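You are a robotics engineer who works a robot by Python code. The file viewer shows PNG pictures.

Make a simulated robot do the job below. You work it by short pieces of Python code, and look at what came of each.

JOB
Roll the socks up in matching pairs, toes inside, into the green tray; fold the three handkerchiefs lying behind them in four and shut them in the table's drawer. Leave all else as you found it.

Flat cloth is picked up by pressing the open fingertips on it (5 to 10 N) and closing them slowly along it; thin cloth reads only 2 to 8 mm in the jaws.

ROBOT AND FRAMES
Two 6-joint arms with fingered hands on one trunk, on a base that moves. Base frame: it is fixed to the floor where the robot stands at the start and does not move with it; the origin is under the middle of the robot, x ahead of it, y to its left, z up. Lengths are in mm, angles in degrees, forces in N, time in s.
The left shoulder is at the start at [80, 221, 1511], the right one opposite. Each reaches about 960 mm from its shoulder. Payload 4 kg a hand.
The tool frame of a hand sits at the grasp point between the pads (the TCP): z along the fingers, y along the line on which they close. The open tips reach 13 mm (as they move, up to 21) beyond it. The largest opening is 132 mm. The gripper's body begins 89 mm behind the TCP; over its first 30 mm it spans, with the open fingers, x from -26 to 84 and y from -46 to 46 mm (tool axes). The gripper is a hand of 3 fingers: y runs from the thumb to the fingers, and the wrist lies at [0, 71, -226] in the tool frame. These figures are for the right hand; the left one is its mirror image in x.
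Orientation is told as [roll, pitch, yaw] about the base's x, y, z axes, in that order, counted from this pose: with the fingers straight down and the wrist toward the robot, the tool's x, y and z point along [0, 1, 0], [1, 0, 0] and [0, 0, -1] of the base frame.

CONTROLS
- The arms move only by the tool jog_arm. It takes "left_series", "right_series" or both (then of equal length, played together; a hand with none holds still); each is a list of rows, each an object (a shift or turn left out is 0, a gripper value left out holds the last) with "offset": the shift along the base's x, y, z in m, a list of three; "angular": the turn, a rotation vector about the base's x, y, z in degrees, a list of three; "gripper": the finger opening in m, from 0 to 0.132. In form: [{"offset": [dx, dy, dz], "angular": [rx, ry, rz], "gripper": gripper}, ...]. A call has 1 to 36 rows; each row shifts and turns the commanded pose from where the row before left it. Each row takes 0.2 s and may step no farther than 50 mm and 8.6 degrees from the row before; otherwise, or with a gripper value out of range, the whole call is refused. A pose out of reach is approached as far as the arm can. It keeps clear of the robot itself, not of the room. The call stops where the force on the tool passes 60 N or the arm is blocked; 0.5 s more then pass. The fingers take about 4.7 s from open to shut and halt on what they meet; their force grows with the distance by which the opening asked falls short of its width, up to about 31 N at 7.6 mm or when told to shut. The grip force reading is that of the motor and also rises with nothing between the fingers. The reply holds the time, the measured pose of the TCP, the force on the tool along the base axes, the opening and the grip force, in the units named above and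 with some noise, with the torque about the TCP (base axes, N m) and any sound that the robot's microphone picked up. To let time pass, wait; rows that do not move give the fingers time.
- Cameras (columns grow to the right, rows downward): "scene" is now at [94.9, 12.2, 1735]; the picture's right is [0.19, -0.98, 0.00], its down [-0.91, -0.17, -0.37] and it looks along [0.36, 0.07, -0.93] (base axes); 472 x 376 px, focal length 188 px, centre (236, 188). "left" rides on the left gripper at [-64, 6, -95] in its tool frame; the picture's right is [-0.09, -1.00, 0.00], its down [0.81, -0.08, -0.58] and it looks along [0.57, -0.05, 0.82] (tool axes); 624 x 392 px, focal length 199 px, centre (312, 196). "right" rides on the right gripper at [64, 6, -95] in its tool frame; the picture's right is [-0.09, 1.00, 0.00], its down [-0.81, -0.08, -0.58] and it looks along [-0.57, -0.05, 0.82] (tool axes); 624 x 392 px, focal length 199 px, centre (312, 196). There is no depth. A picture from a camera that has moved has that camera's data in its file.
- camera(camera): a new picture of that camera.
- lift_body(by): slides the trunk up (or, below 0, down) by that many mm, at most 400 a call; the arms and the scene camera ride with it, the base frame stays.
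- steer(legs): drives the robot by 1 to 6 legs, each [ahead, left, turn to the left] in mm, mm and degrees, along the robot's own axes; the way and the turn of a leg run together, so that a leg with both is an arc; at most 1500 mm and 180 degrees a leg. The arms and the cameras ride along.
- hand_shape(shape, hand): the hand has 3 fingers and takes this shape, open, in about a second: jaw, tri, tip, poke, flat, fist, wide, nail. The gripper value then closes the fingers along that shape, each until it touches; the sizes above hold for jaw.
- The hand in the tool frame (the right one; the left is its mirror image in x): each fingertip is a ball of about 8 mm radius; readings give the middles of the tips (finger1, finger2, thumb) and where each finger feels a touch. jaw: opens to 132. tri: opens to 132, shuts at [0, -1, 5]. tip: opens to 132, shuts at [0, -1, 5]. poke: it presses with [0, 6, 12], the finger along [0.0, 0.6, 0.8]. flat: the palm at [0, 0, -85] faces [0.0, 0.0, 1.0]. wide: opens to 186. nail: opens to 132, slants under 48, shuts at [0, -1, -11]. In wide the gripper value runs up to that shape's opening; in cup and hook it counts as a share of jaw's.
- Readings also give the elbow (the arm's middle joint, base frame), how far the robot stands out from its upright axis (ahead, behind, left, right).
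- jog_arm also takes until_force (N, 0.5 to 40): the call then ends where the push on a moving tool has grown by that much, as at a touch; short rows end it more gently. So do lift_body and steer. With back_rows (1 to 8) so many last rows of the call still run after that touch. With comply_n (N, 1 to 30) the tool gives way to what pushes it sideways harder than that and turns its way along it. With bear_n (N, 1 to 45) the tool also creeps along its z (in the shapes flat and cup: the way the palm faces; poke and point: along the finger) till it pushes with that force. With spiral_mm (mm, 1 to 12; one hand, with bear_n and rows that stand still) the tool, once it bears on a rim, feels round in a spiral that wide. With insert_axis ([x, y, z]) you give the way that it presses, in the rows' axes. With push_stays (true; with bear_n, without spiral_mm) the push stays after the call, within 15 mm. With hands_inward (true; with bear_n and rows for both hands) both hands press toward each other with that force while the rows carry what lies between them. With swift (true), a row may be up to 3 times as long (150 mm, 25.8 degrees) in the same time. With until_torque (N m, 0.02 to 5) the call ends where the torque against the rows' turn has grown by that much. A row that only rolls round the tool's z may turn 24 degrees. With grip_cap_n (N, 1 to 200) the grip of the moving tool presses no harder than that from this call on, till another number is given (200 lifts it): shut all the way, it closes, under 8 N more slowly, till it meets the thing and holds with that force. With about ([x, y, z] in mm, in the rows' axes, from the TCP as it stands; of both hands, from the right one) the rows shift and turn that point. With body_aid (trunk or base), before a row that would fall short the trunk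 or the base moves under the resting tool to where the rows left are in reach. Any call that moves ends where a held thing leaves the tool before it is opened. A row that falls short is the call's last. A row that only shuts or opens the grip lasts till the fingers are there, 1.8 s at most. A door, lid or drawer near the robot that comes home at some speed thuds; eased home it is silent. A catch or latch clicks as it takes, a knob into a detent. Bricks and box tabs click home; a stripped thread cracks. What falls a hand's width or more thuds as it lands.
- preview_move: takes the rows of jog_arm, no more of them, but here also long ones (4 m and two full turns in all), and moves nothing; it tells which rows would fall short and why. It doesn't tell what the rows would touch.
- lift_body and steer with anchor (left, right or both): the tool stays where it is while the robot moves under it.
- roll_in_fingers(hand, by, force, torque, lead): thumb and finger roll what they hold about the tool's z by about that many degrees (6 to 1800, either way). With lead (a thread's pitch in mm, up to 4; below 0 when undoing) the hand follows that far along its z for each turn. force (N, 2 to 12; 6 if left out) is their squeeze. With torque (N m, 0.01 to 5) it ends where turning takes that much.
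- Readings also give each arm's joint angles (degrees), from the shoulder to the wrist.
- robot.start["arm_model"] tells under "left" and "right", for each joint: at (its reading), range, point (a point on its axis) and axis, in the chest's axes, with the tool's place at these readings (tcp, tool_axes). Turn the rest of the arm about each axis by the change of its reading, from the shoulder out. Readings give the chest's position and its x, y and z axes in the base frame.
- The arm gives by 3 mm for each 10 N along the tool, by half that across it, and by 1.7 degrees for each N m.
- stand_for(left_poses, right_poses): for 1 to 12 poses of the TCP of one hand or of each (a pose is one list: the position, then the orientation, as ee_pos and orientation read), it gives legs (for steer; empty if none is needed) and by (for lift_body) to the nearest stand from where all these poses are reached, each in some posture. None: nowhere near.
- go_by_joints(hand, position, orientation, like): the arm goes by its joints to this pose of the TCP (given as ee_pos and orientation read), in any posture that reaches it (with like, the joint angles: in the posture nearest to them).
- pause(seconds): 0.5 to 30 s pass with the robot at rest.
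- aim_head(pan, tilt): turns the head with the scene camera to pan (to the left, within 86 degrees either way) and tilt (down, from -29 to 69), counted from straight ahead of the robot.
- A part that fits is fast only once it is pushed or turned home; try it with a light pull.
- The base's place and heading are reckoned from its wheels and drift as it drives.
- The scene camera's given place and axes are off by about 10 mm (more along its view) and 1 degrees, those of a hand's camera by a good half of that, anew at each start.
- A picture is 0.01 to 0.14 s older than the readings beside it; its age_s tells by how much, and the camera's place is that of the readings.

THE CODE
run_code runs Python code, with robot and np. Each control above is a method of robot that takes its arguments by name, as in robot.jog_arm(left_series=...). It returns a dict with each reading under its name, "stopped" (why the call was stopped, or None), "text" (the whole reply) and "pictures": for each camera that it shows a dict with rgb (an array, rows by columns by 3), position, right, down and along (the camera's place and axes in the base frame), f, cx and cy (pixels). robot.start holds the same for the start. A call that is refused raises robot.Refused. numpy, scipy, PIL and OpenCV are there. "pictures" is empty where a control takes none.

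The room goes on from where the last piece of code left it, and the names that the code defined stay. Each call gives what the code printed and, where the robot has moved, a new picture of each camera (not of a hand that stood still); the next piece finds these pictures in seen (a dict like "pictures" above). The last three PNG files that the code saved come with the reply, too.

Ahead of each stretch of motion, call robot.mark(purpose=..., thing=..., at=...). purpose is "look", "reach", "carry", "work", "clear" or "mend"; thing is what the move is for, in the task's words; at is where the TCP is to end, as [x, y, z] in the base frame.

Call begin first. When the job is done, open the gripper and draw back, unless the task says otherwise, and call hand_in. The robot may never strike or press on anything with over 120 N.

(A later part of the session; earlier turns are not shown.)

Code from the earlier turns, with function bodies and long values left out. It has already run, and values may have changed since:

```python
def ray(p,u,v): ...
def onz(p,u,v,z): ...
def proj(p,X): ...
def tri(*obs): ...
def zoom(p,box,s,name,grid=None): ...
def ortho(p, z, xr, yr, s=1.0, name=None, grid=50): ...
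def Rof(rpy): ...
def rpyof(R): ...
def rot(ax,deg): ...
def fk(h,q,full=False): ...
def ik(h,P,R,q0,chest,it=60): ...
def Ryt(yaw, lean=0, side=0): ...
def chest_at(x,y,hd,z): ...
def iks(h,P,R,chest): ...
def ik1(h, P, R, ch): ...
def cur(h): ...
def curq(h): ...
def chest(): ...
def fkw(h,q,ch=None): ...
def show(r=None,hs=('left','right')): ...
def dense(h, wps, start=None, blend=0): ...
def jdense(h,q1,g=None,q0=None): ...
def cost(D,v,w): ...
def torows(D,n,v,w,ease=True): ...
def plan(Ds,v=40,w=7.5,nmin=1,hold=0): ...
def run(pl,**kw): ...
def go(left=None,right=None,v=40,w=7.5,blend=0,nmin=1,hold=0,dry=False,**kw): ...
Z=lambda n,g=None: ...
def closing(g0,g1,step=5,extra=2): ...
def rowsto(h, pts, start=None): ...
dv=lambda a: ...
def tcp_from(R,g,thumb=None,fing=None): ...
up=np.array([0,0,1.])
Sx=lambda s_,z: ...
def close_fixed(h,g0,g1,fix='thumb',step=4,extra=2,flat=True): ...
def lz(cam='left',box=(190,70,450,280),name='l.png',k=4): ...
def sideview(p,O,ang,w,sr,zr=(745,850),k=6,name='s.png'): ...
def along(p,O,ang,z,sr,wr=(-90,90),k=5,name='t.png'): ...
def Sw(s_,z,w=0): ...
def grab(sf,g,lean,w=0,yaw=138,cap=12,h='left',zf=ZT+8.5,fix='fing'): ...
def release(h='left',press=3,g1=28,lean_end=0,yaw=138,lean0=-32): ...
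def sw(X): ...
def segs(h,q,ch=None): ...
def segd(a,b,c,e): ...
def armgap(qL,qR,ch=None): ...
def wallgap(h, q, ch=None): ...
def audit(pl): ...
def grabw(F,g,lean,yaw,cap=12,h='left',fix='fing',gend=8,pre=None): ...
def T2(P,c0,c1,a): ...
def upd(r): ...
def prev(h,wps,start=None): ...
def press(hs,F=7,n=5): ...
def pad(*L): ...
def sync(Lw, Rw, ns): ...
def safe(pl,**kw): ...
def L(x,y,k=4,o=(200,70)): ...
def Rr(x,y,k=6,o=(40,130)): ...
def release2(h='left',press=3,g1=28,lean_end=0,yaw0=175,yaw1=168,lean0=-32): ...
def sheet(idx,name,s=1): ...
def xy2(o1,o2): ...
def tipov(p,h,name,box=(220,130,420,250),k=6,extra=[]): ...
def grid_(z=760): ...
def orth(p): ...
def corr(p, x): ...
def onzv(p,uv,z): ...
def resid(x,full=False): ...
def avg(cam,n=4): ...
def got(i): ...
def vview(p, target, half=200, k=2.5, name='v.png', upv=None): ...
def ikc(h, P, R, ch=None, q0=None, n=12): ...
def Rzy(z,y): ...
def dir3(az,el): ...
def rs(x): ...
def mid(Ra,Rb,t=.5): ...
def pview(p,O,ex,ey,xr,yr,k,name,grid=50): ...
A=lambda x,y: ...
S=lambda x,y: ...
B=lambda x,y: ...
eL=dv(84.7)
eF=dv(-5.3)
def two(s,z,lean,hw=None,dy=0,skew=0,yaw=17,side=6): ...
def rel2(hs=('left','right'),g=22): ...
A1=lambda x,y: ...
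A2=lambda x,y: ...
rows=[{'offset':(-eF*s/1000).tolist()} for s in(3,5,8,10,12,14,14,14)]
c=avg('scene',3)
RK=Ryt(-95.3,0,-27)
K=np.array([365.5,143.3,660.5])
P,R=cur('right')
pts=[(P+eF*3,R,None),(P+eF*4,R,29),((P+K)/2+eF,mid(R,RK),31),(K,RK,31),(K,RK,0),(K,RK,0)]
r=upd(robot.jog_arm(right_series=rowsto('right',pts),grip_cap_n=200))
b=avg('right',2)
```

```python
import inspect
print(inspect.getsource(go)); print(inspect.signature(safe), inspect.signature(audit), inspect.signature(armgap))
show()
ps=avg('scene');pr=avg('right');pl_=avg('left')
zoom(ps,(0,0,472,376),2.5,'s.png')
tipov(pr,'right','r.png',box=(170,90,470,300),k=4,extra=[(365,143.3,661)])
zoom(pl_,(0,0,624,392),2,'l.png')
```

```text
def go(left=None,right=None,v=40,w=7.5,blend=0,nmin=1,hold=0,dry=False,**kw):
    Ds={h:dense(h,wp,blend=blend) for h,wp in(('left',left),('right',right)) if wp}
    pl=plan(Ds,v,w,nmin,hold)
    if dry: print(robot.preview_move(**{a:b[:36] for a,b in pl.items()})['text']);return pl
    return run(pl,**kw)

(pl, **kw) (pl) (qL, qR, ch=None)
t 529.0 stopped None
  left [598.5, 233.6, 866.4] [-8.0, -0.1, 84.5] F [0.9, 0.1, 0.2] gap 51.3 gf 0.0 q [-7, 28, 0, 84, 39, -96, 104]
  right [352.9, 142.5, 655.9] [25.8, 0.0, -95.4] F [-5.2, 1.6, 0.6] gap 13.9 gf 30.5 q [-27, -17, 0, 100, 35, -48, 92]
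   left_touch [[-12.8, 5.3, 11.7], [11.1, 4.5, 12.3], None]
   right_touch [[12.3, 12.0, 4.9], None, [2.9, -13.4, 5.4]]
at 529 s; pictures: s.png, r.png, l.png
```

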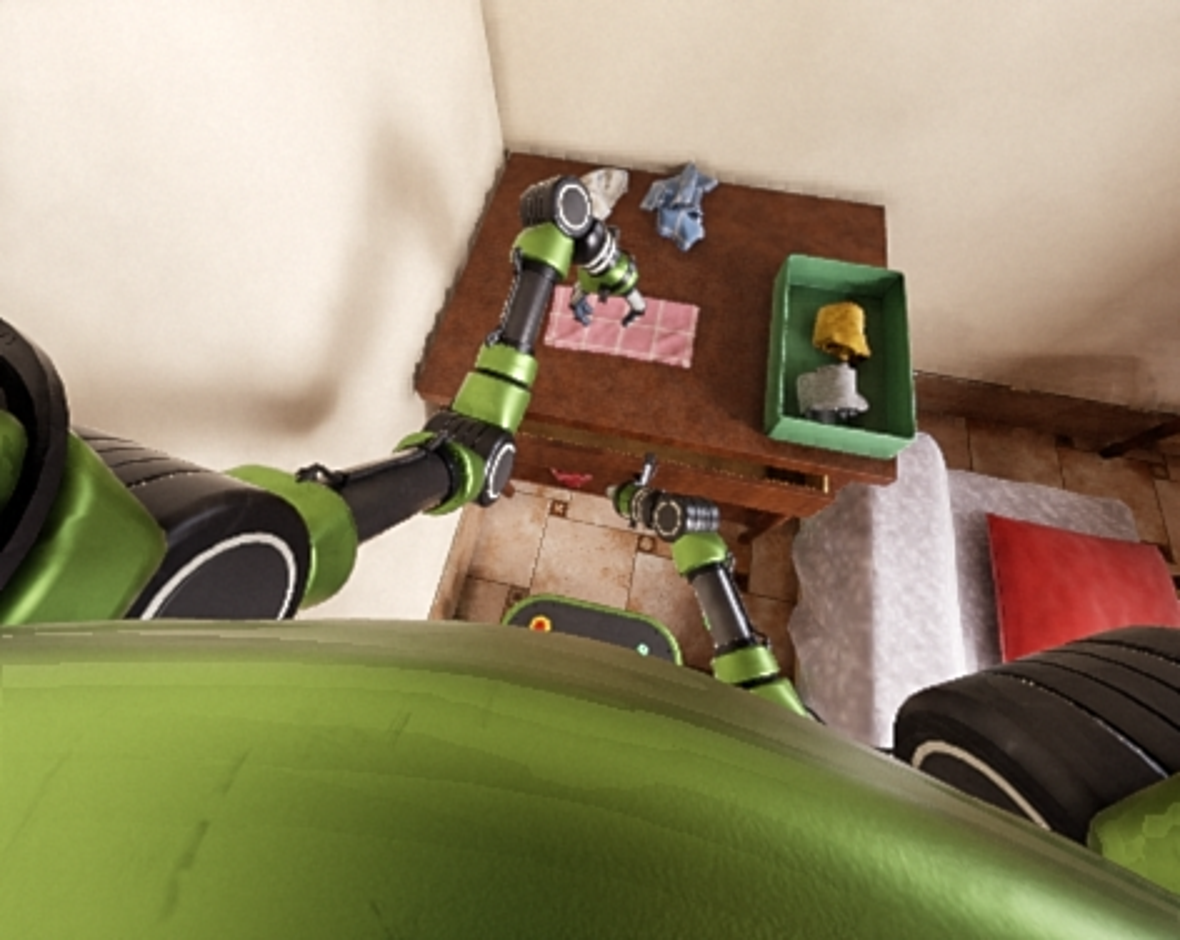

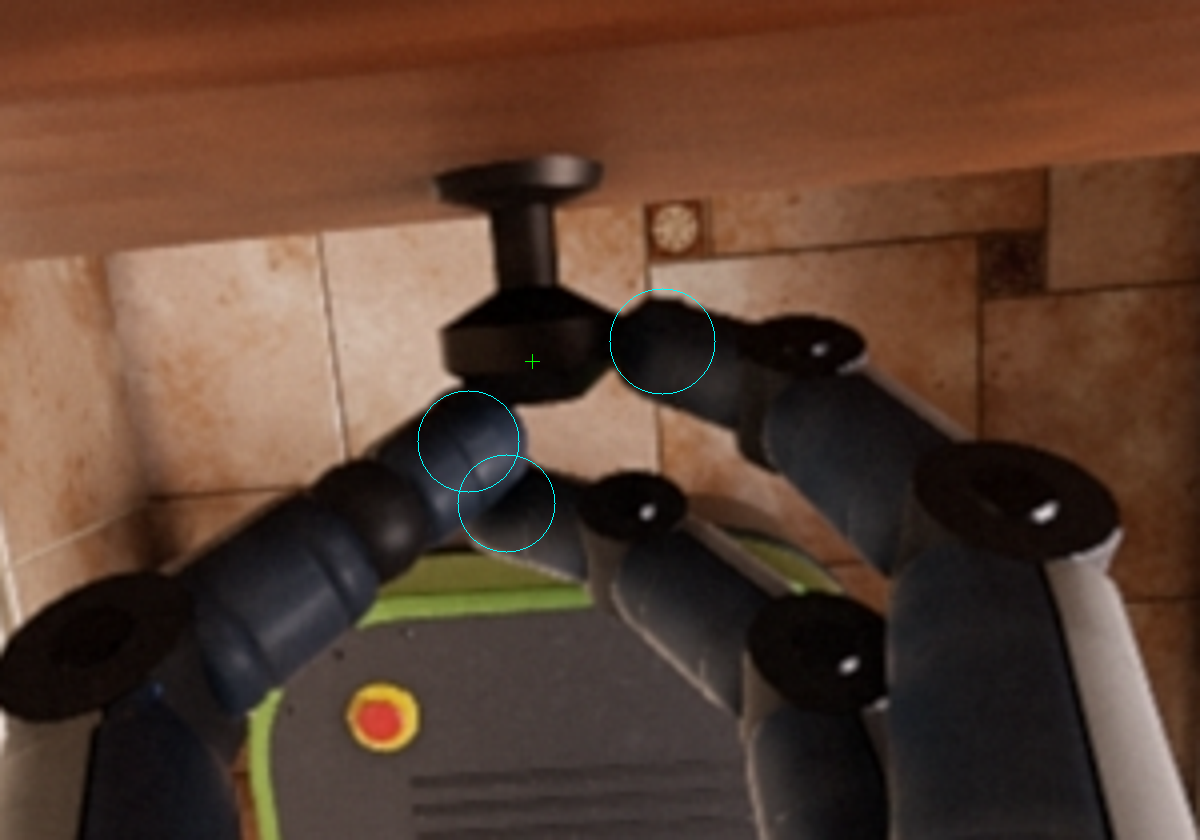

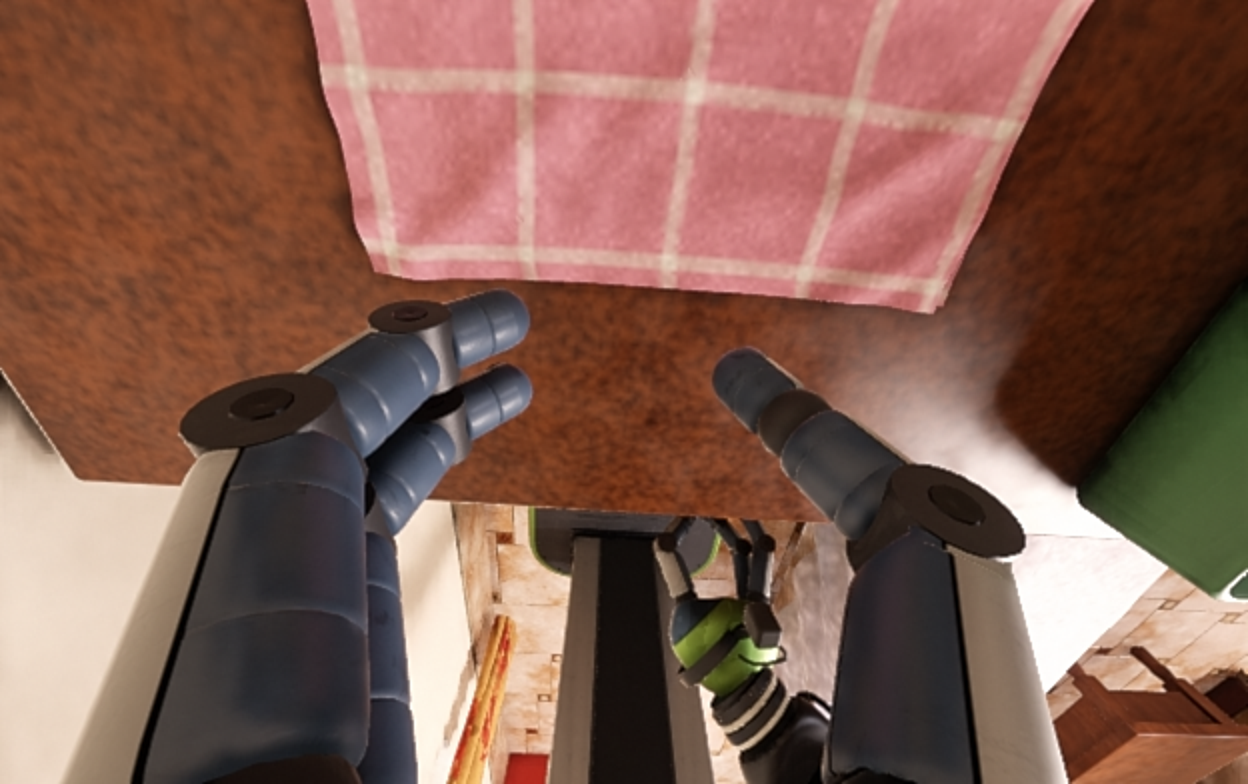

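```python
robot.mark(purpose='mend',thing="drawer knob",at=[367,143,661])
r=upd(robot.jog_arm(right_series=[{'gripper':.024},{'gripper':.034},{'gripper':.036}]));show(r,('right',))
RK=Ryt(-95.3,0,-24)
r=go(right=[(np.array([367.,143.3,661.]),RK,36)],v=8,w=2);show(r,('right',))
pr=avg('right');tipov(pr,'right','r.png',box=(170,90,470,300),k=4,extra=[(365,143.3,661)])
print(r['right_fingertips'])
```

```text
t 531.5 stopped None
  right [353.1, 142.6, 655.8] [25.7, 0.0, -95.4] F [-1.3, 0.5, 0.2] gap 35.9 gf 0.0 q [-27, -17, 0, 100, 35, -48, 92]
t 532.6 stopped None
  right [369.1, 142.8, 662.3] [24.6, -0.2, -95.4] F [-1.6, 0.9, 0.1] gap 35.4 gf 0.1 q [-26, -14, 0, 99, 34, -51, 92]
[[12.4, 26.1, 5.8], [-12.0, 24.8, 5.5], [0.2, -27.2, 3.7]]
at 533 s; pictures: scene, right, r.png
```

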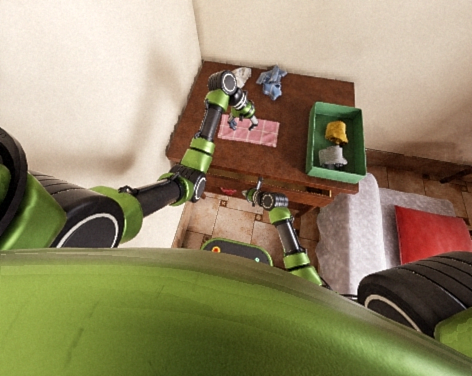

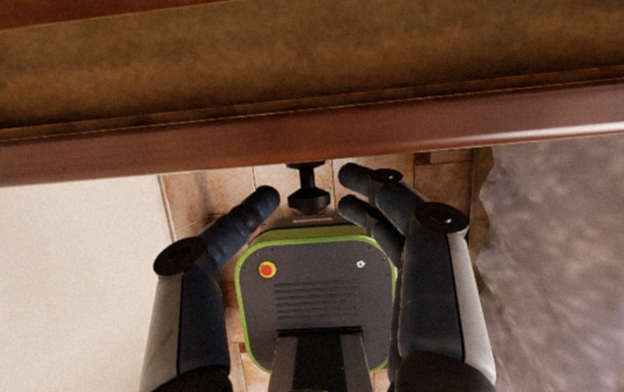

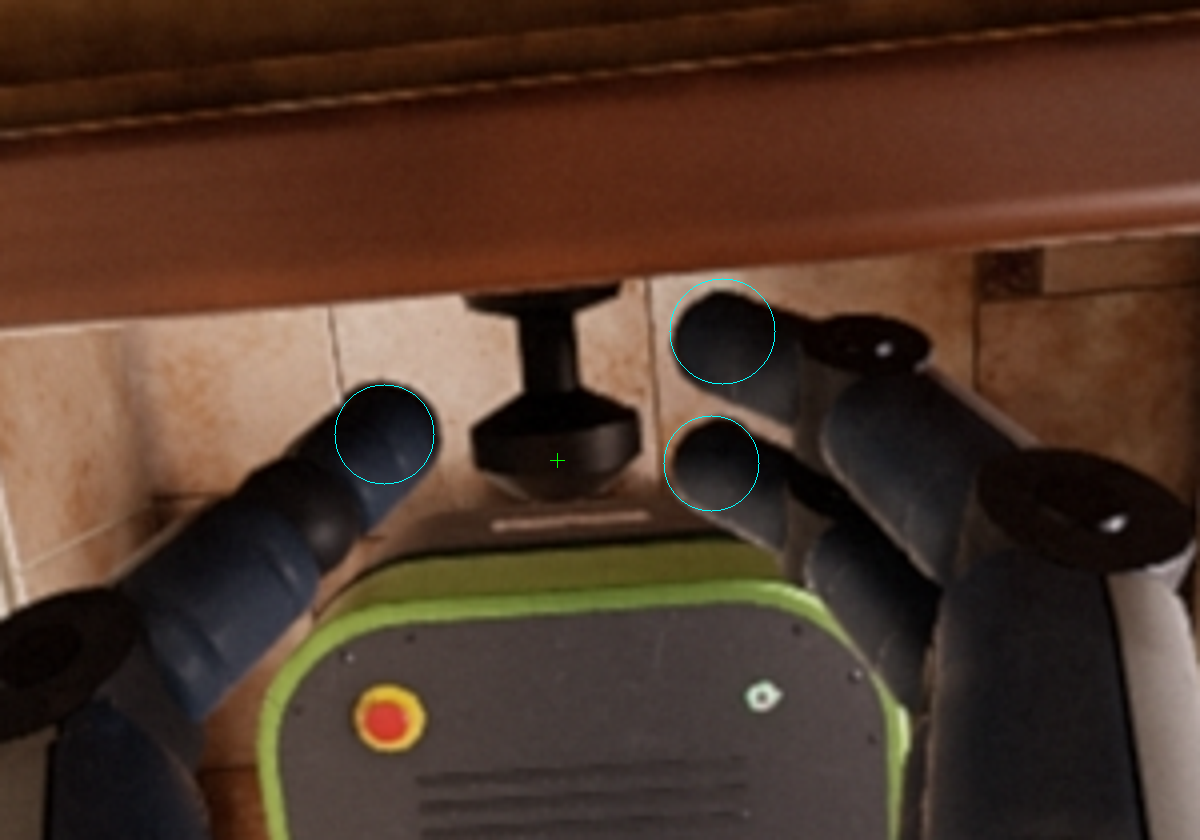

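```python
robot.mark(purpose='work',thing="drawer",at=(cur('right')[0]-eF*120).round().tolist())
r=upd(robot.jog_arm(right_series=closing(35,0,7,3),grip_cap_n=200));show(r,('right',));print(r['right_fingertips'])
KP0=cur('right')[0].copy()
steps=[3,6,9]+[12]*8+[8,4]
r=upd(robot.jog_arm(right_series=[{'offset':(-eF*s/1000).tolist()} for s in steps]));show(r,('right',));print(r['right_fingertips'],sum(steps))
pr=avg('right');tipov(pr,'right','r.png',box=(170,90,470,300),k=4)
```

```text
t 534.5 stopped None
  right [369.9, 144.6, 662.3] [24.6, -0.2, -95.2] F [0.9, 5.6, 0.3] gap 24.9 gf 31.0 q [-26, -14, 0, 99, 35, -51, 92]
   right_touch [[6.4, 8.9, 2.4], [-10.8, 14.9, 1.9], [-0.5, -11.7, 4.1]]
[[12.0, 8.8, 1.1], [-12.0, 20.5, 3.8], [0.0, -17.3, 1.7]]
t 537.6 stopped None
  right [252.6, 156.2, 663.6] [25.4, 0.0, -95.0] F [21.4, -1.4, 0.3] gap 22.4 gf 30.5 q [-43, -29, 0, 109, 24, -38, 109]
   right_touch [[7.4, 10.8, 0.6], [-11.0, 15.6, 3.8], [-1.0, -10.4, 2.5]]
[[12.0, 10.4, 2.7], [-12.1, 21.1, 4.2], [-0.3, -15.8, 1.3]] 126
at 538 s; pictures: scene, right, r.png
```

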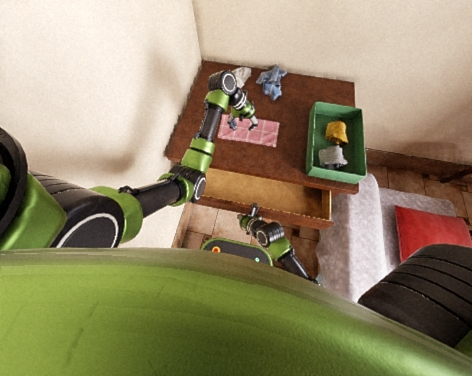

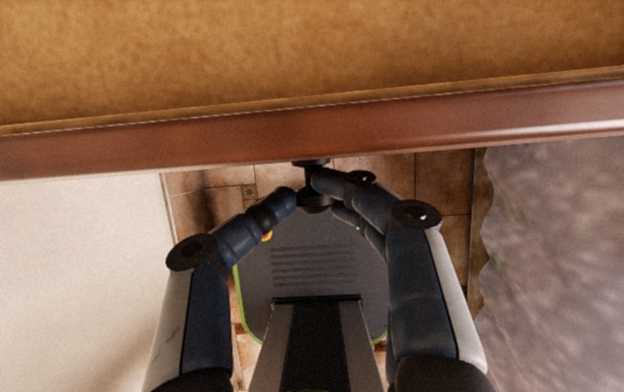

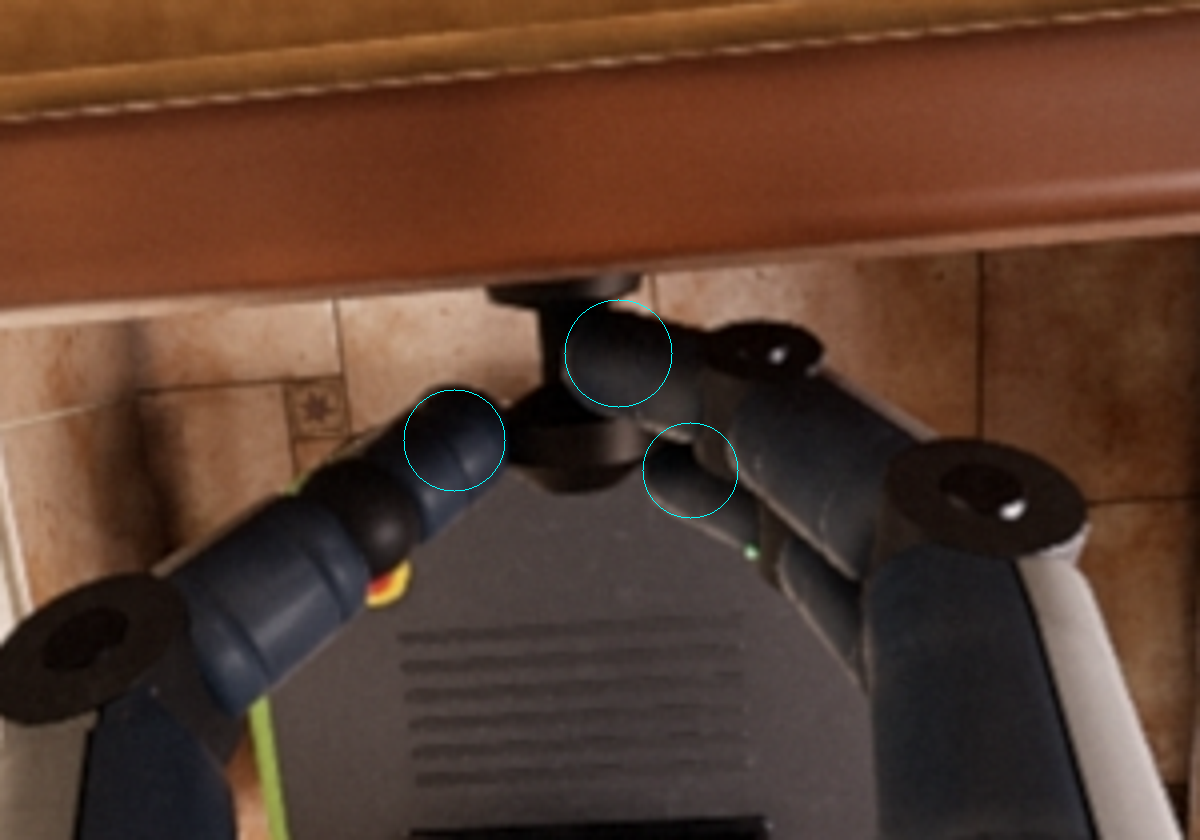

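```python
robot.mark(purpose='work',thing="drawer",at=(cur('right')[0]-eF*72).round().tolist())
steps=[6]*12
r=upd(robot.jog_arm(right_series=[{'offset':(-eF*s/1000).tolist()} for s in steps],until_force=12));show(r,('right',));print(r['right_fingertips'],sum(steps))
ps=avg('scene');zoom(ps,(130,40,400,290),4,'s.png')
```

```text
t 541.0 stopped None
  right [178.4, 163.6, 663.8] [25.0, 0.0, -94.9] F [21.6, -2.1, 1.9] gap 21.6 gf 31.3 q [-64, -36, 0, 112, -1, -31, 145]
   right_touch [[6.9, 12.1, 2.0], [-11.6, 17.2, 3.5], [-0.3, -9.6, 2.8]]
[[12.0, 10.8, 2.9], [-12.0, 21.7, 5.9], [-0.9, -14.8, 0.6]] 72
at 541 s; pictures: scene, right, s.png
```

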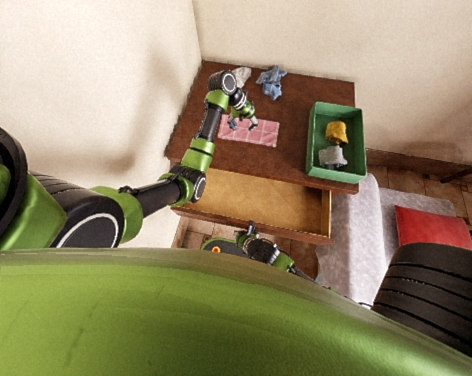

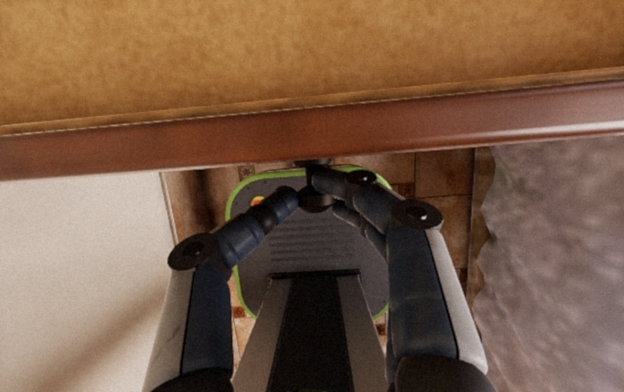

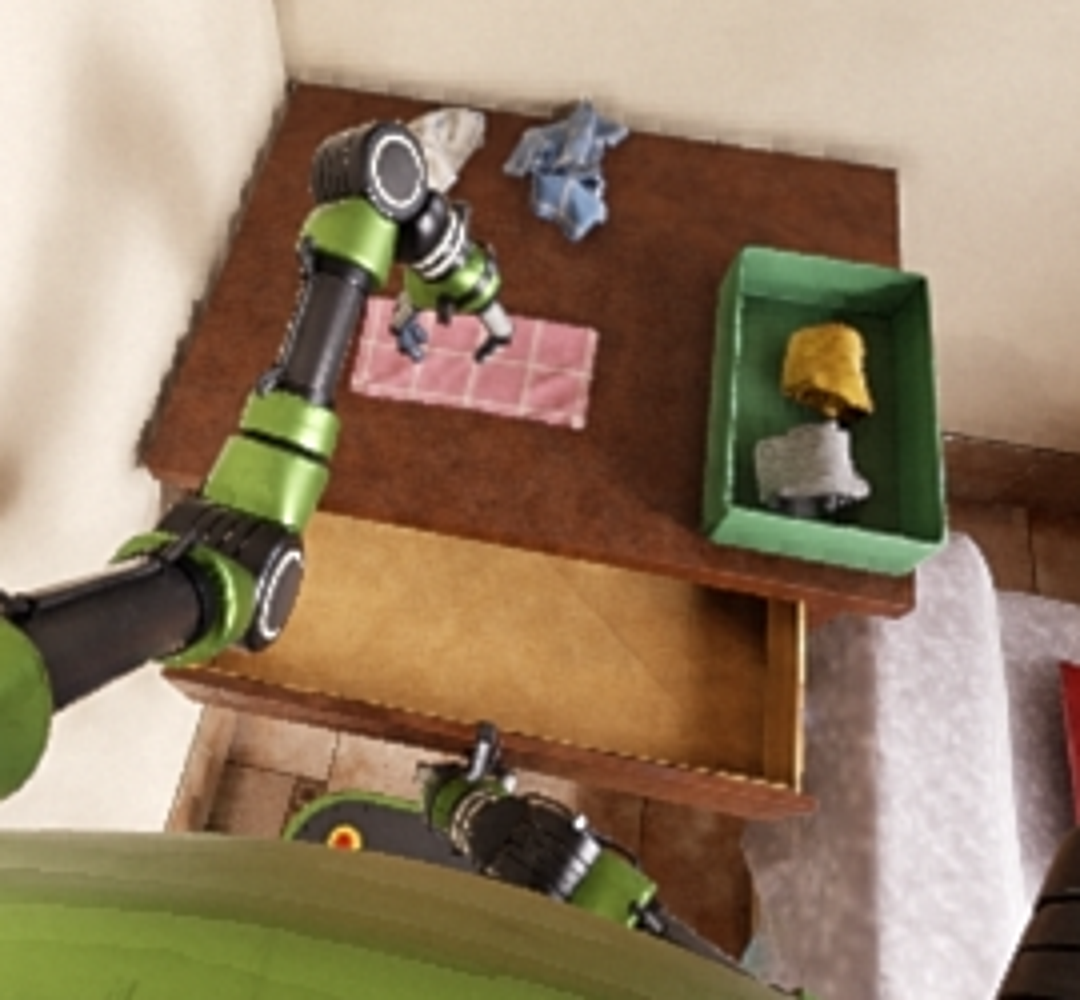

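```python
ps=avg('scene',8);pl_=avg('left',6)
zoom(ps,(280,160,350,260),10,'s.png')
ortho(pl_,763,(540,820),(0,420),2.5,'l.png')
ortho(ps,716,(150,500),(-260,560),1.4,'s2.png')
print(ps['id'],pl_['id'])
```

```text
186 187
at 541 s; pictures: s.png, l.png, s2.png
```

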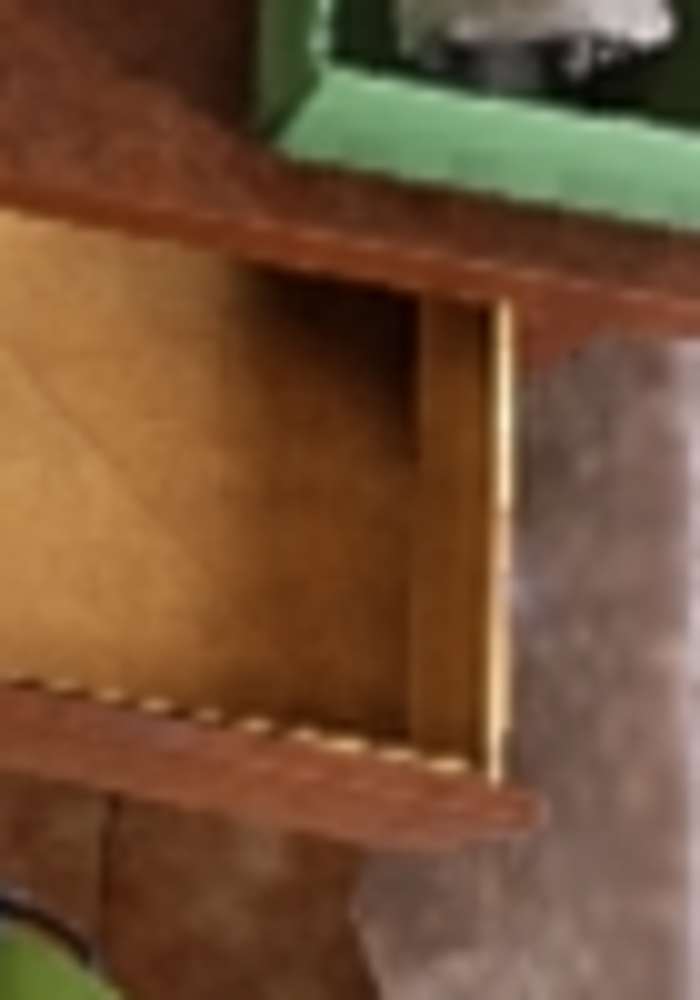

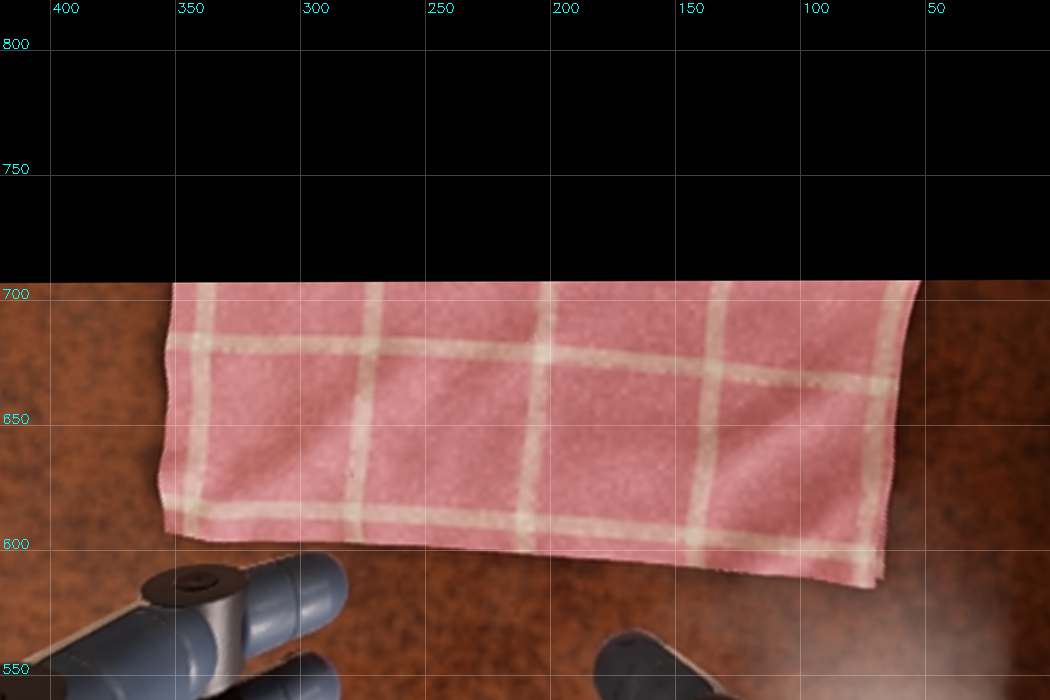

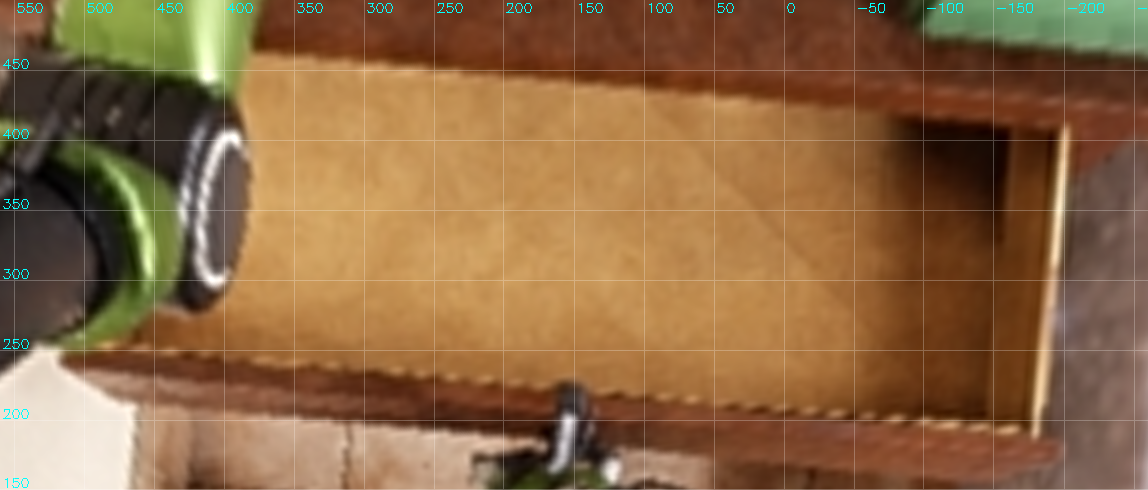

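```python
P,R=cur('right');KNOB=np.array([175.,162.,661.])
robot.mark(purpose='clear',thing="drawer knob",at=[175,160,720])
rows=[{'offset':(eF*4/1000).tolist()},{'offset':(eF*3/1000).tolist(),'gripper':.026},{'gripper':.034},{'gripper':.040},{'offset':[-.002,0,.012]},{'offset':[-.004,-.002,.024]}]
r=upd(robot.jog_arm(right_series=rows));show(r,('right',))
RP=Ryt(-75,-5,-12);PP=np.array([330.,-40,930])
print(ikc('right',[185,130,790],Ryt(-92,0,-20)),ikc('right',PP,RP))
RL=Ryt(84.2,0,0);print(ikc('left',[672,203.2,777],RL))
for y in (440,380,300):
    for lean,z in((0,790),(-15,720),(-34,665)):
        print(y,lean,ikc('left',[335,y,z],Ryt(84.7,lean,0)))
```

```text
t 543.3 stopped None
  right [172.9, 158.9, 697.9] [24.3, -0.1, -95.4] F [-0.9, 0.4, 0.2] gap 41.4 gf 0.1 q [-64, -38, 0, 120, 0, -36, 145]
([-42, -41, 0, 137, 23, -58, 116], True, 10) ([13, 2, 0, 136, 54, -115, 94], False, 0)
([-8, 59, 0, 12, 42, -71, 83], True, 10)
440 0 ([22, -10, 0, 120, 43, -115, 87], False, 0)
440 -15 ([10, -14, 0, 113, 25, -103, 85], True, 11)
440 -34 ([-5, -14, 0, 102, 6, -88, 95], True, 15)
380 0 ([10, -11, 0, 121, 43, -111, 95], True, 4)
380 -15 ([-1, -13, 0, 113, 25, -98, 95], True, 14)
380 -34 ([-16, -11, 0, 100, 6, -87, 106], True, 17)
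300 0 ([-5, -11, 0, 121, 41, -102, 107], True, 13)
300 -15 ([-16, -10, 0, 110, 24, -92, 109], True, 17)
300 -34 ([-29, -6, 0, 95, 5, -86, 119], True, 18)
at 543 s; pictures: scene, right
```

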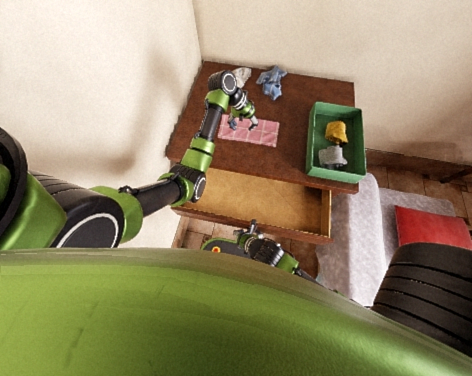

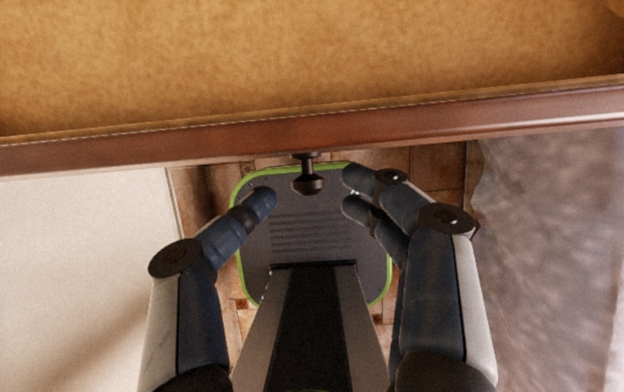

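```python
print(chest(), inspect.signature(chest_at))
for PP,RP in [([330,-60,900],Ryt(-85,30,-35)),([360,-60,900],Ryt(-60,30,-45)),([380,-60,920],Rzy(dir3(45,-25),dir3(-45,0))),([350,-80,900],Rzy(dir3(55,-30),dir3(-35,0)))]:
    D=dense('right',[([182,135,790],Ryt(-92,5,-26),None),(np.array(PP,float),RP,None)],blend=40)
    pl=plan({'right':D});print(len(pl['right_series']),ikc('right',PP,RP))
```

```text
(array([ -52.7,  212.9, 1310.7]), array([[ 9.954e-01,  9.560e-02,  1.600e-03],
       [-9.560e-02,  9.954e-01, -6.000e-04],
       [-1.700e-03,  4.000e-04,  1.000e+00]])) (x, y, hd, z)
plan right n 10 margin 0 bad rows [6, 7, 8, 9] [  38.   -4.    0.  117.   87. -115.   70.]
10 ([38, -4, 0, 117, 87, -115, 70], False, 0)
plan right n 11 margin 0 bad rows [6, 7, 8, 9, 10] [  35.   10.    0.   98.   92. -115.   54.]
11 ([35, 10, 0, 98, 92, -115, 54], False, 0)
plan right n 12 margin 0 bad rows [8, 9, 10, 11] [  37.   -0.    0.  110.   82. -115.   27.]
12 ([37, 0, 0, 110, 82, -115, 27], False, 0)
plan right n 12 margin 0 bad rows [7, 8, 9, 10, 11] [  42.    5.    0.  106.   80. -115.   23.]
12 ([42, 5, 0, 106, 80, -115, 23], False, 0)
at 543 s; pictures: none, as the robot has not moved
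```

```python
def camof(h,P,R):
    sg=1 if h=='right' else -1
    c=P+R@np.array([64*sg,6,-95]);al=R@np.array([-.57*sg,-.05,.82]);rt=R@np.array([-.09*sg,1*sg,0]);dn=R@np.array([-.81*sg,-.08,-.58])
    return c,rt,dn,al
def sees(h,P,R,W):
    c,rt,dn,al=camof(h,np.array(P,float),R);d=np.array(W,float)-c;z=d@al
    return (round(312+199*(d@rt)/z),round(196+199*(d@dn)/z)) if z>1 else None
ch2=(chest()[0]-up*50,chest()[1])
for PP in([330,0,880],[380,20,880],[430,20,900]):
  for yaw,lean,side in[(-95,0,-20),(-95,15,-25),(-80,15,-30),(-110,15,-25),(-75,10,-45),(-60,-10,-45)]:
    R=Ryt(yaw,lean,side)
    print(PP,yaw,lean,side,ikc('right',PP,R),ikc('right',PP,R,ch2)[1:],sees('right',PP,R,[335,380,640]),sees('right',PP,R,[670,203,830]))
```

```text
[330, 0, 880] -95 0 -20 ([6, -15, 0, 138, 43, -103, 94], True, 9) (True, 3) (115, 191) (-242, -461)
[330, 0, 880] -95 15 -25 ([19, -16, 0, 133, 62, -106, 83], True, 9) (True, 5) (177, 175) (65, -225)
[330, 0, 880] -80 15 -30 ([21, -12, 0, 128, 68, -115, 71], False, 0) (False, 0) (178, 139) (184, -280)
[330, 0, 880] -110 15 -25 ([15, -22, 0, 138, 55, -90, 90], True, 9) (True, 3) (188, 218) (30, -89)
[330, 0, 880] -75 10 -45 ([26, -19, 0, 129, 68, -113, 50], True, 2) (False, 0) (170, 162) (251, -106)
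[330, 0, 880] -60 -10 -45 ([20, -23, 0, 135, 55, -107, 42], True, 8) (True, 2) (102, 146) (241, -126)
[380, 20, 880] -95 0 -20 ([0, -7, 0, 131, 41, -101, 98], True, 14) (True, 7) (135, 214) (-128, -306)
[380, 20, 880] -95 15 -25 ([11, -10, 0, 128, 60, -100, 87], True, 15) (True, 9) (188, 197) (95, -159)
[380, 20, 880] -80 15 -30 ([14, -6, 0, 123, 66, -111, 74], True, 4) (True, 0) (183, 164) (195, -208)
[380, 20, 880] -110 15 -25 ([7, -15, 0, 132, 51, -86, 96], True, 14) (True, 7) (203, 236) (62, -48)
[380, 20, 880] -75 10 -45 ([17, -13, 0, 125, 67, -106, 54], True, 9) (True, 6) (168, 186) (251, -74)
[380, 20, 880] -60 -10 -45 ([11, -16, 0, 130, 54, -102, 48], True, 13) (True, 7) (98, 175) (240, -93)
[430, 20, 900] -95 0 -20 ([-1, 2, 0, 125, 41, -103, 101], True, 12) (True, 5) (153, 233) (-11, -126)
[430, 20, 900] -95 15 -25 ([9, -1, 0, 122, 59, -100, 91], True, 15) (True, 10) (199, 216) (135, -62)
[430, 20, 900] -80 15 -30 ([12, 2, 0, 118, 66, -110, 78], True, 5) (True, 1) (188, 185) (206, -103)
[430, 20, 900] -110 15 -25 ([5, -6, 0, 128, 50, -87, 100], True, 16) (True, 9) (216, 252) (108, 18)
[430, 20, 900] -75 10 -45 ([14, -5, 0, 121, 67, -104, 59], True, 11) (True, 7) (167, 209) (245, -19)
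[430, 20, 900] -60 -10 -45 ([9, -7, 0, 126, 53, -102, 54], True, 13) (True, 7) (94, 204) (228, -38)
at 543 s; pictures: none, as the robot has not moved
```

```python
robot.mark(purpose='clear',thing="drawer knob",at=[420,-15,900])
RP=Ryt(-100,10,-27)
Ds={'right':dense('right',[([182,135,790],Ryt(-95,3,-25),None),(np.array([420.,-15,915]),RP,50)],blend=40),
    'left':dense('left',[(np.array([662,206,842.]),Ryt(84.2,0,1),50)])}
pl=plan(Ds);r=safe(pl)
robot.mark(purpose='reach',thing="pink handkerchief",at=[672,203,777])
r=upd(robot.lift_body(by=-40));show(r);print(chest()[0])
pl_=avg('left',4);pr=avg('right',4);ps=avg('scene',4)
ortho(pl_,763,(560,820),(20,400),2.5,'l.png')
zoom(pr,(0,0,624,392),2,'r.png');zoom(ps,(130,40,400,290),4,'s.png')
```

```text
rows 11 min arm gap 199 (row 2), wall gap 152, min z L 842 R 717
t 547.2 stopped None
  left [661.9, 205.7, 803.1] [-0.8, -0.2, 84.5] F [0.6, -0.3, 0.4] gap 49.7 gf 0.0 q [-8, 45, 0, 52, 39, -89, 100]
  right [420.3, -15.5, 875.7] [27.5, 8.8, -95.2] F [-1.1, 1.1, 1.2] gap 50.6 gf 0.1 q [12, -3, 0, 129, 54, -100, 93]
[ -51.5  212.9 1270.8]
at 547 s; pictures: scene, right, left, l.png, r.png, s.png
```

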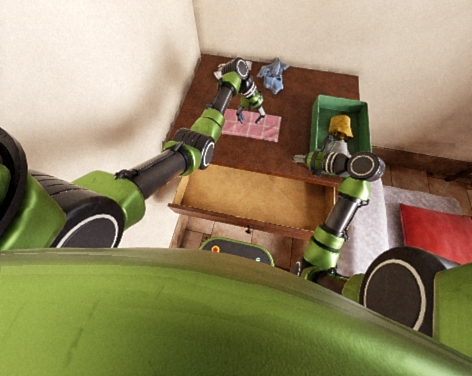

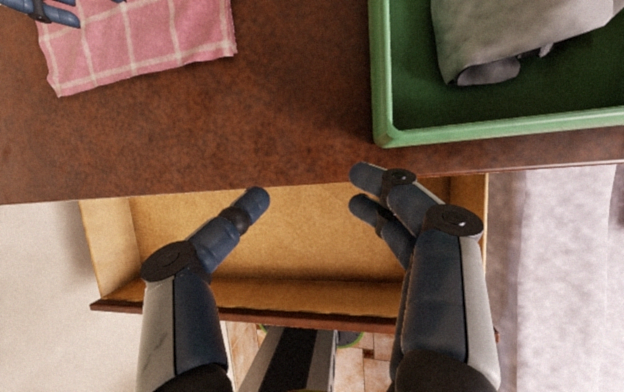

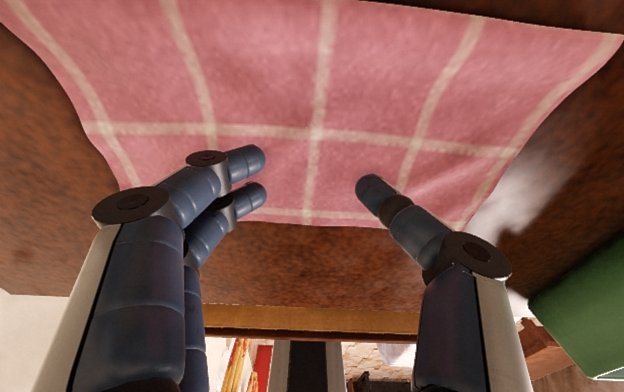

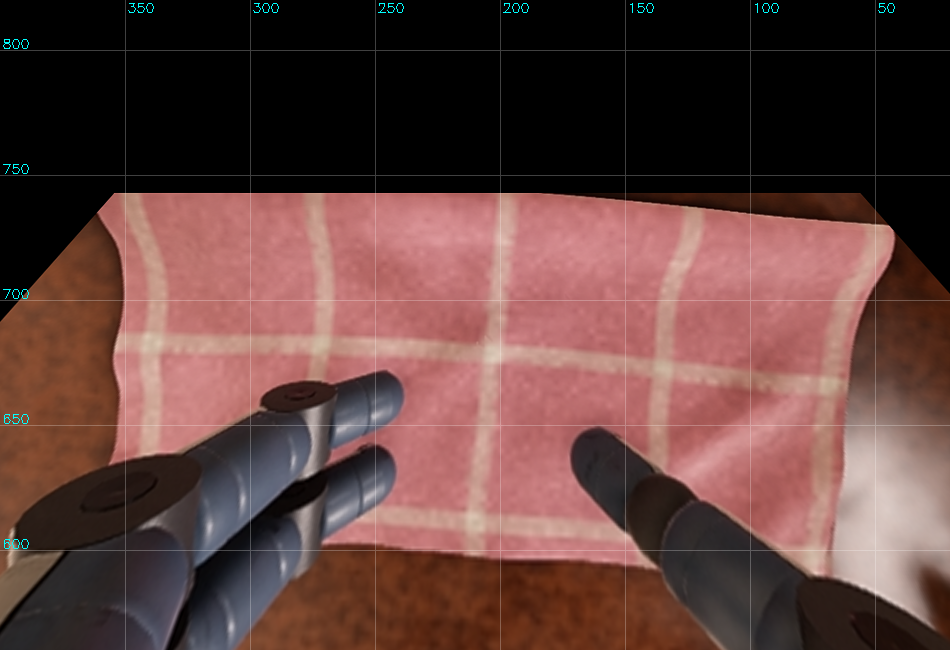

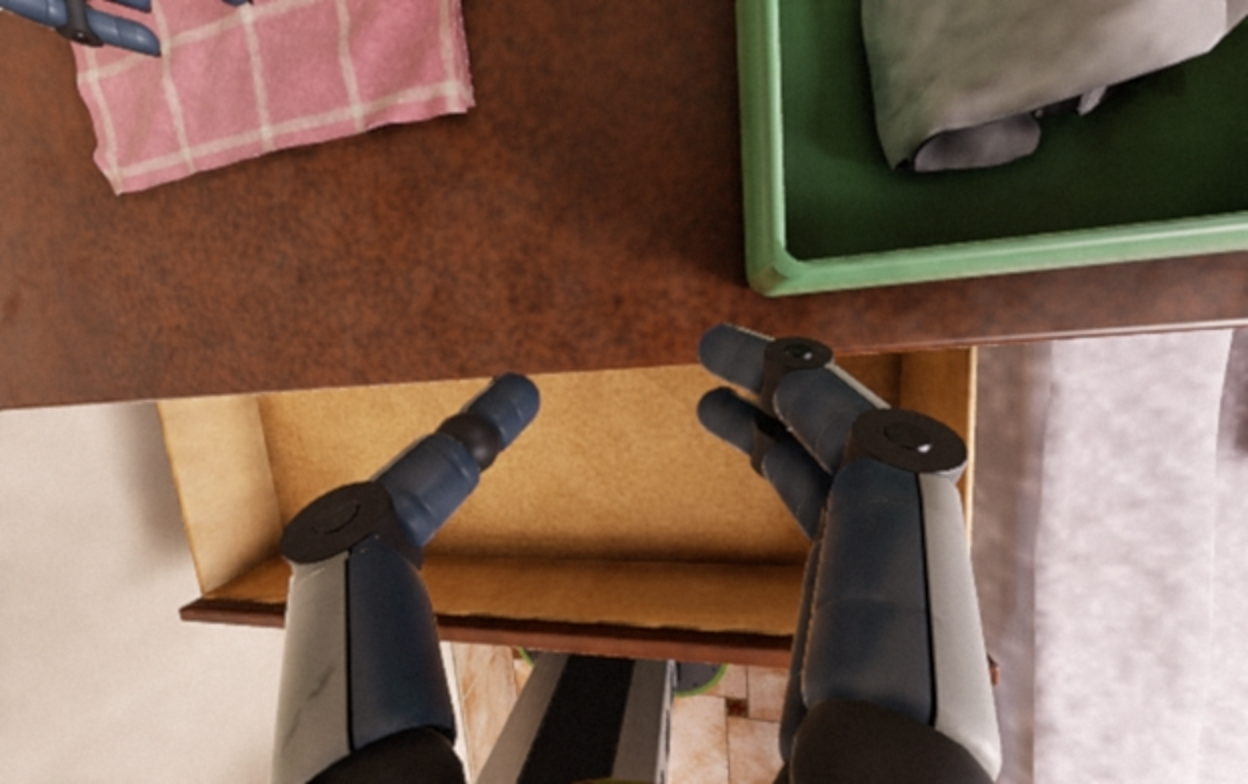

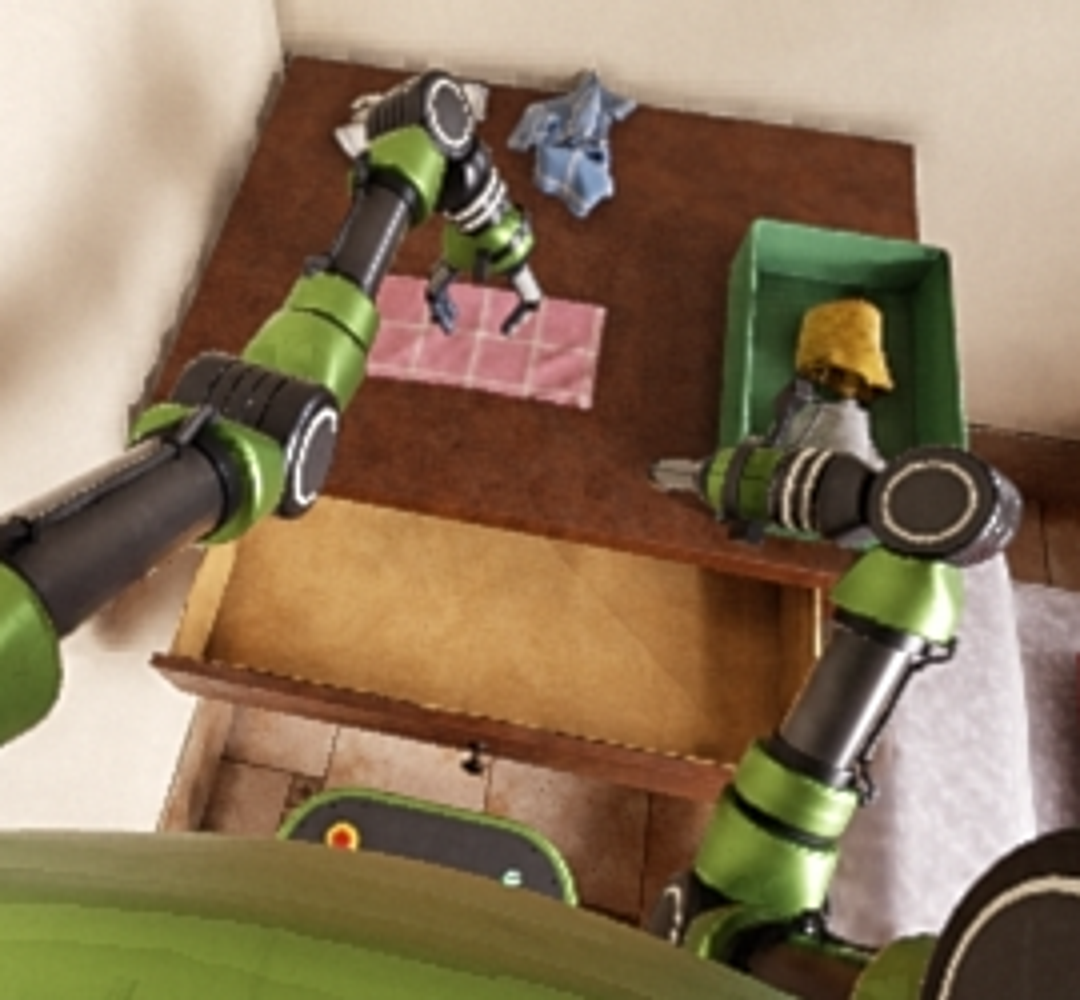

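```python
def LF(P): return np.array([P[:2]@eF[:2],P[:2]@eL[:2]]).round(1)
for nm,a,b in[('left top',[(163,403),(203,590)],[(212,548),(178,650)]),('left floor',[(258,395),(281,555)],[(238,545),(205,657)])]:
    for z in (610,625,640,655,700,715):
        print(nm,z,[LF(onz(pr,u/2,v/2,z)) for u,v in a],[LF(onz(ps,130+u/4,40+v/4,z)) for u,v in b])
for z in (610,625,640,655,700,715):
    print(z,'front floor',[LF(onz(pr,u/2,v/2,z)) for u,v in[(440,556),(780,565)]],'front top',[LF(onz(pr,u/2,v/2,z)) for u,v in[(440,615),(780,636)]],'right floor',LF(onz(pr,903/2,380/2,z)),LF(onz(ps,130+779/4,40+610/4,z)),'right top',LF(onz(pr,970/2,380/2,z)),LF(onz(ps,130+815/4,40+610/4,z)))
print(LF(KNOB),LF(np.array([433.5,140,0])))
```

```text
left top 610 [array([405.8, 679.2]), array([145.8, 685. ])] [array([378.7, 556.3]), array([238. , 554.4])]
left top 625 [array([407. , 652.5]), array([157.2, 658.1])] [array([372.5, 550.3]), array([234.2, 548.5])]
left top 640 [array([408.2, 625.8]), array([168.6, 631.2])] [array([366.3, 544.4]), array([230.4, 542.6])]
left top 655 [array([409.5, 599.1]), array([180. , 604.3])] [array([360.1, 538.5]), array([226.6, 536.7])]
left top 700 [array([413.1, 519.1]), array([214.1, 523.6])] [array([341.5, 520.7]), array([215.2, 519. ])]
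left top 715 [array([414.4, 492.4]), array([225.5, 496.7])] [array([335.3, 514.8]), array([211.4, 513.1])]
left floor 610 [array([408. , 525.3]), array([201.2, 539.6])] [array([389.7, 524.8]), array([236.2, 519.5])]
left floor 625 [array([409.1, 504.7]), array([210.4, 518.4])] [array([383.3, 519.4]), array([232.4, 514.2])]
left floor 640 [array([410.2, 484. ]), array([219.7, 497.2])] [array([376.9, 514. ]), array([228.6, 508.9])]
left floor 655 [array([411.4, 463.3]), array([228.9, 475.9])] [array([370.5, 508.6]), array([224.9, 503.6])]
left floor 700 [array([414.8, 401.4]), array([256.6, 412.3])] [array([351.3, 492.4]), array([213.6, 487.7])]
left floor 715 [array([415.9, 380.7]), array([265.8, 391.1])] [array([344.9, 487. ]), array([209.8, 482.4])]
610 front floor [array([206.6, 309.1]), array([208.1, -65.7])] front top [array([130.9, 321. ]), array([131.7, -63.5])] right floor [ 383.9 -172. ] [ 441.3 -164.5] right top [ 380.8 -222.6] [ 450.6 -208.8]
625 front floor [array([215.6, 296.9]), array([217.1, -63.3])] front top [array([142.9, 308.4]), array([143.7, -61.1])] right floor [ 385.9 -165.4] [ 434.  -158.1] right top [ 383. -214.] [ 443.1 -201.7]
640 front floor [array([224.6, 284.7]), array([226. , -60.8])] front top [array([154.9, 295.7]), array([155.6, -58.8])] right floor [ 388.  -158.8] [ 426.8 -151.7] right top [ 385.2 -205.5] [ 435.7 -194.6]
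655 front floor [array([233.6, 272.5]), array([235. , -58.4])] front top [array([166.8, 283. ]), array([167.6, -56.4])] right floor [ 390.1 -152.2] [ 419.5 -145.3] right top [ 387.4 -196.9] [ 428.3 -187.4]
700 front floor [array([260.7, 235.9]), array([261.8, -51. ])] front top [array([202.8, 245. ]), array([203.4, -49.3])] right floor [ 396.4 -132.3] [ 397.7 -126.2] right top [ 394.  -171.1] [ 406. -166.]
715 front floor [array([269.7, 223.7]), array([270.8, -48.6])] front top [array([214.7, 232.3]), array([215.3, -46.9])] right floor [ 398.4 -125.7] [ 390.4 -119.8] right top [ 396.2 -162.5] [ 398.6 -158.9]
[159.3 177.5] [418.7 179.4]
at 547 s; pictures: none, as the robot has not moved
```

```python
robot.mark(purpose='reach',thing="pink handkerchief",at=[672,203,776])
r=go(left=[(np.array([672,203.6,779.]),Ryt(84.2,0,0),52)],v=10,w=2)
r=press(['left'],8);show(r,('left',));print(r['left_fingertips'])
```

```text
t 549.8 stopped None
  left [672.7, 203.8, 774.9] [-0.2, -0.1, 84.0] F [-0.7, 0.1, 9.0] gap 51.7 gf 0.0 q [-8, 50, 0, 38, 40, -83, 94]
[[-11.4, 34.0, 5.0], [12.2, 34.0, 4.7], [-0.7, -35.1, 3.5]]
at 550 s; pictures: scene, left
```

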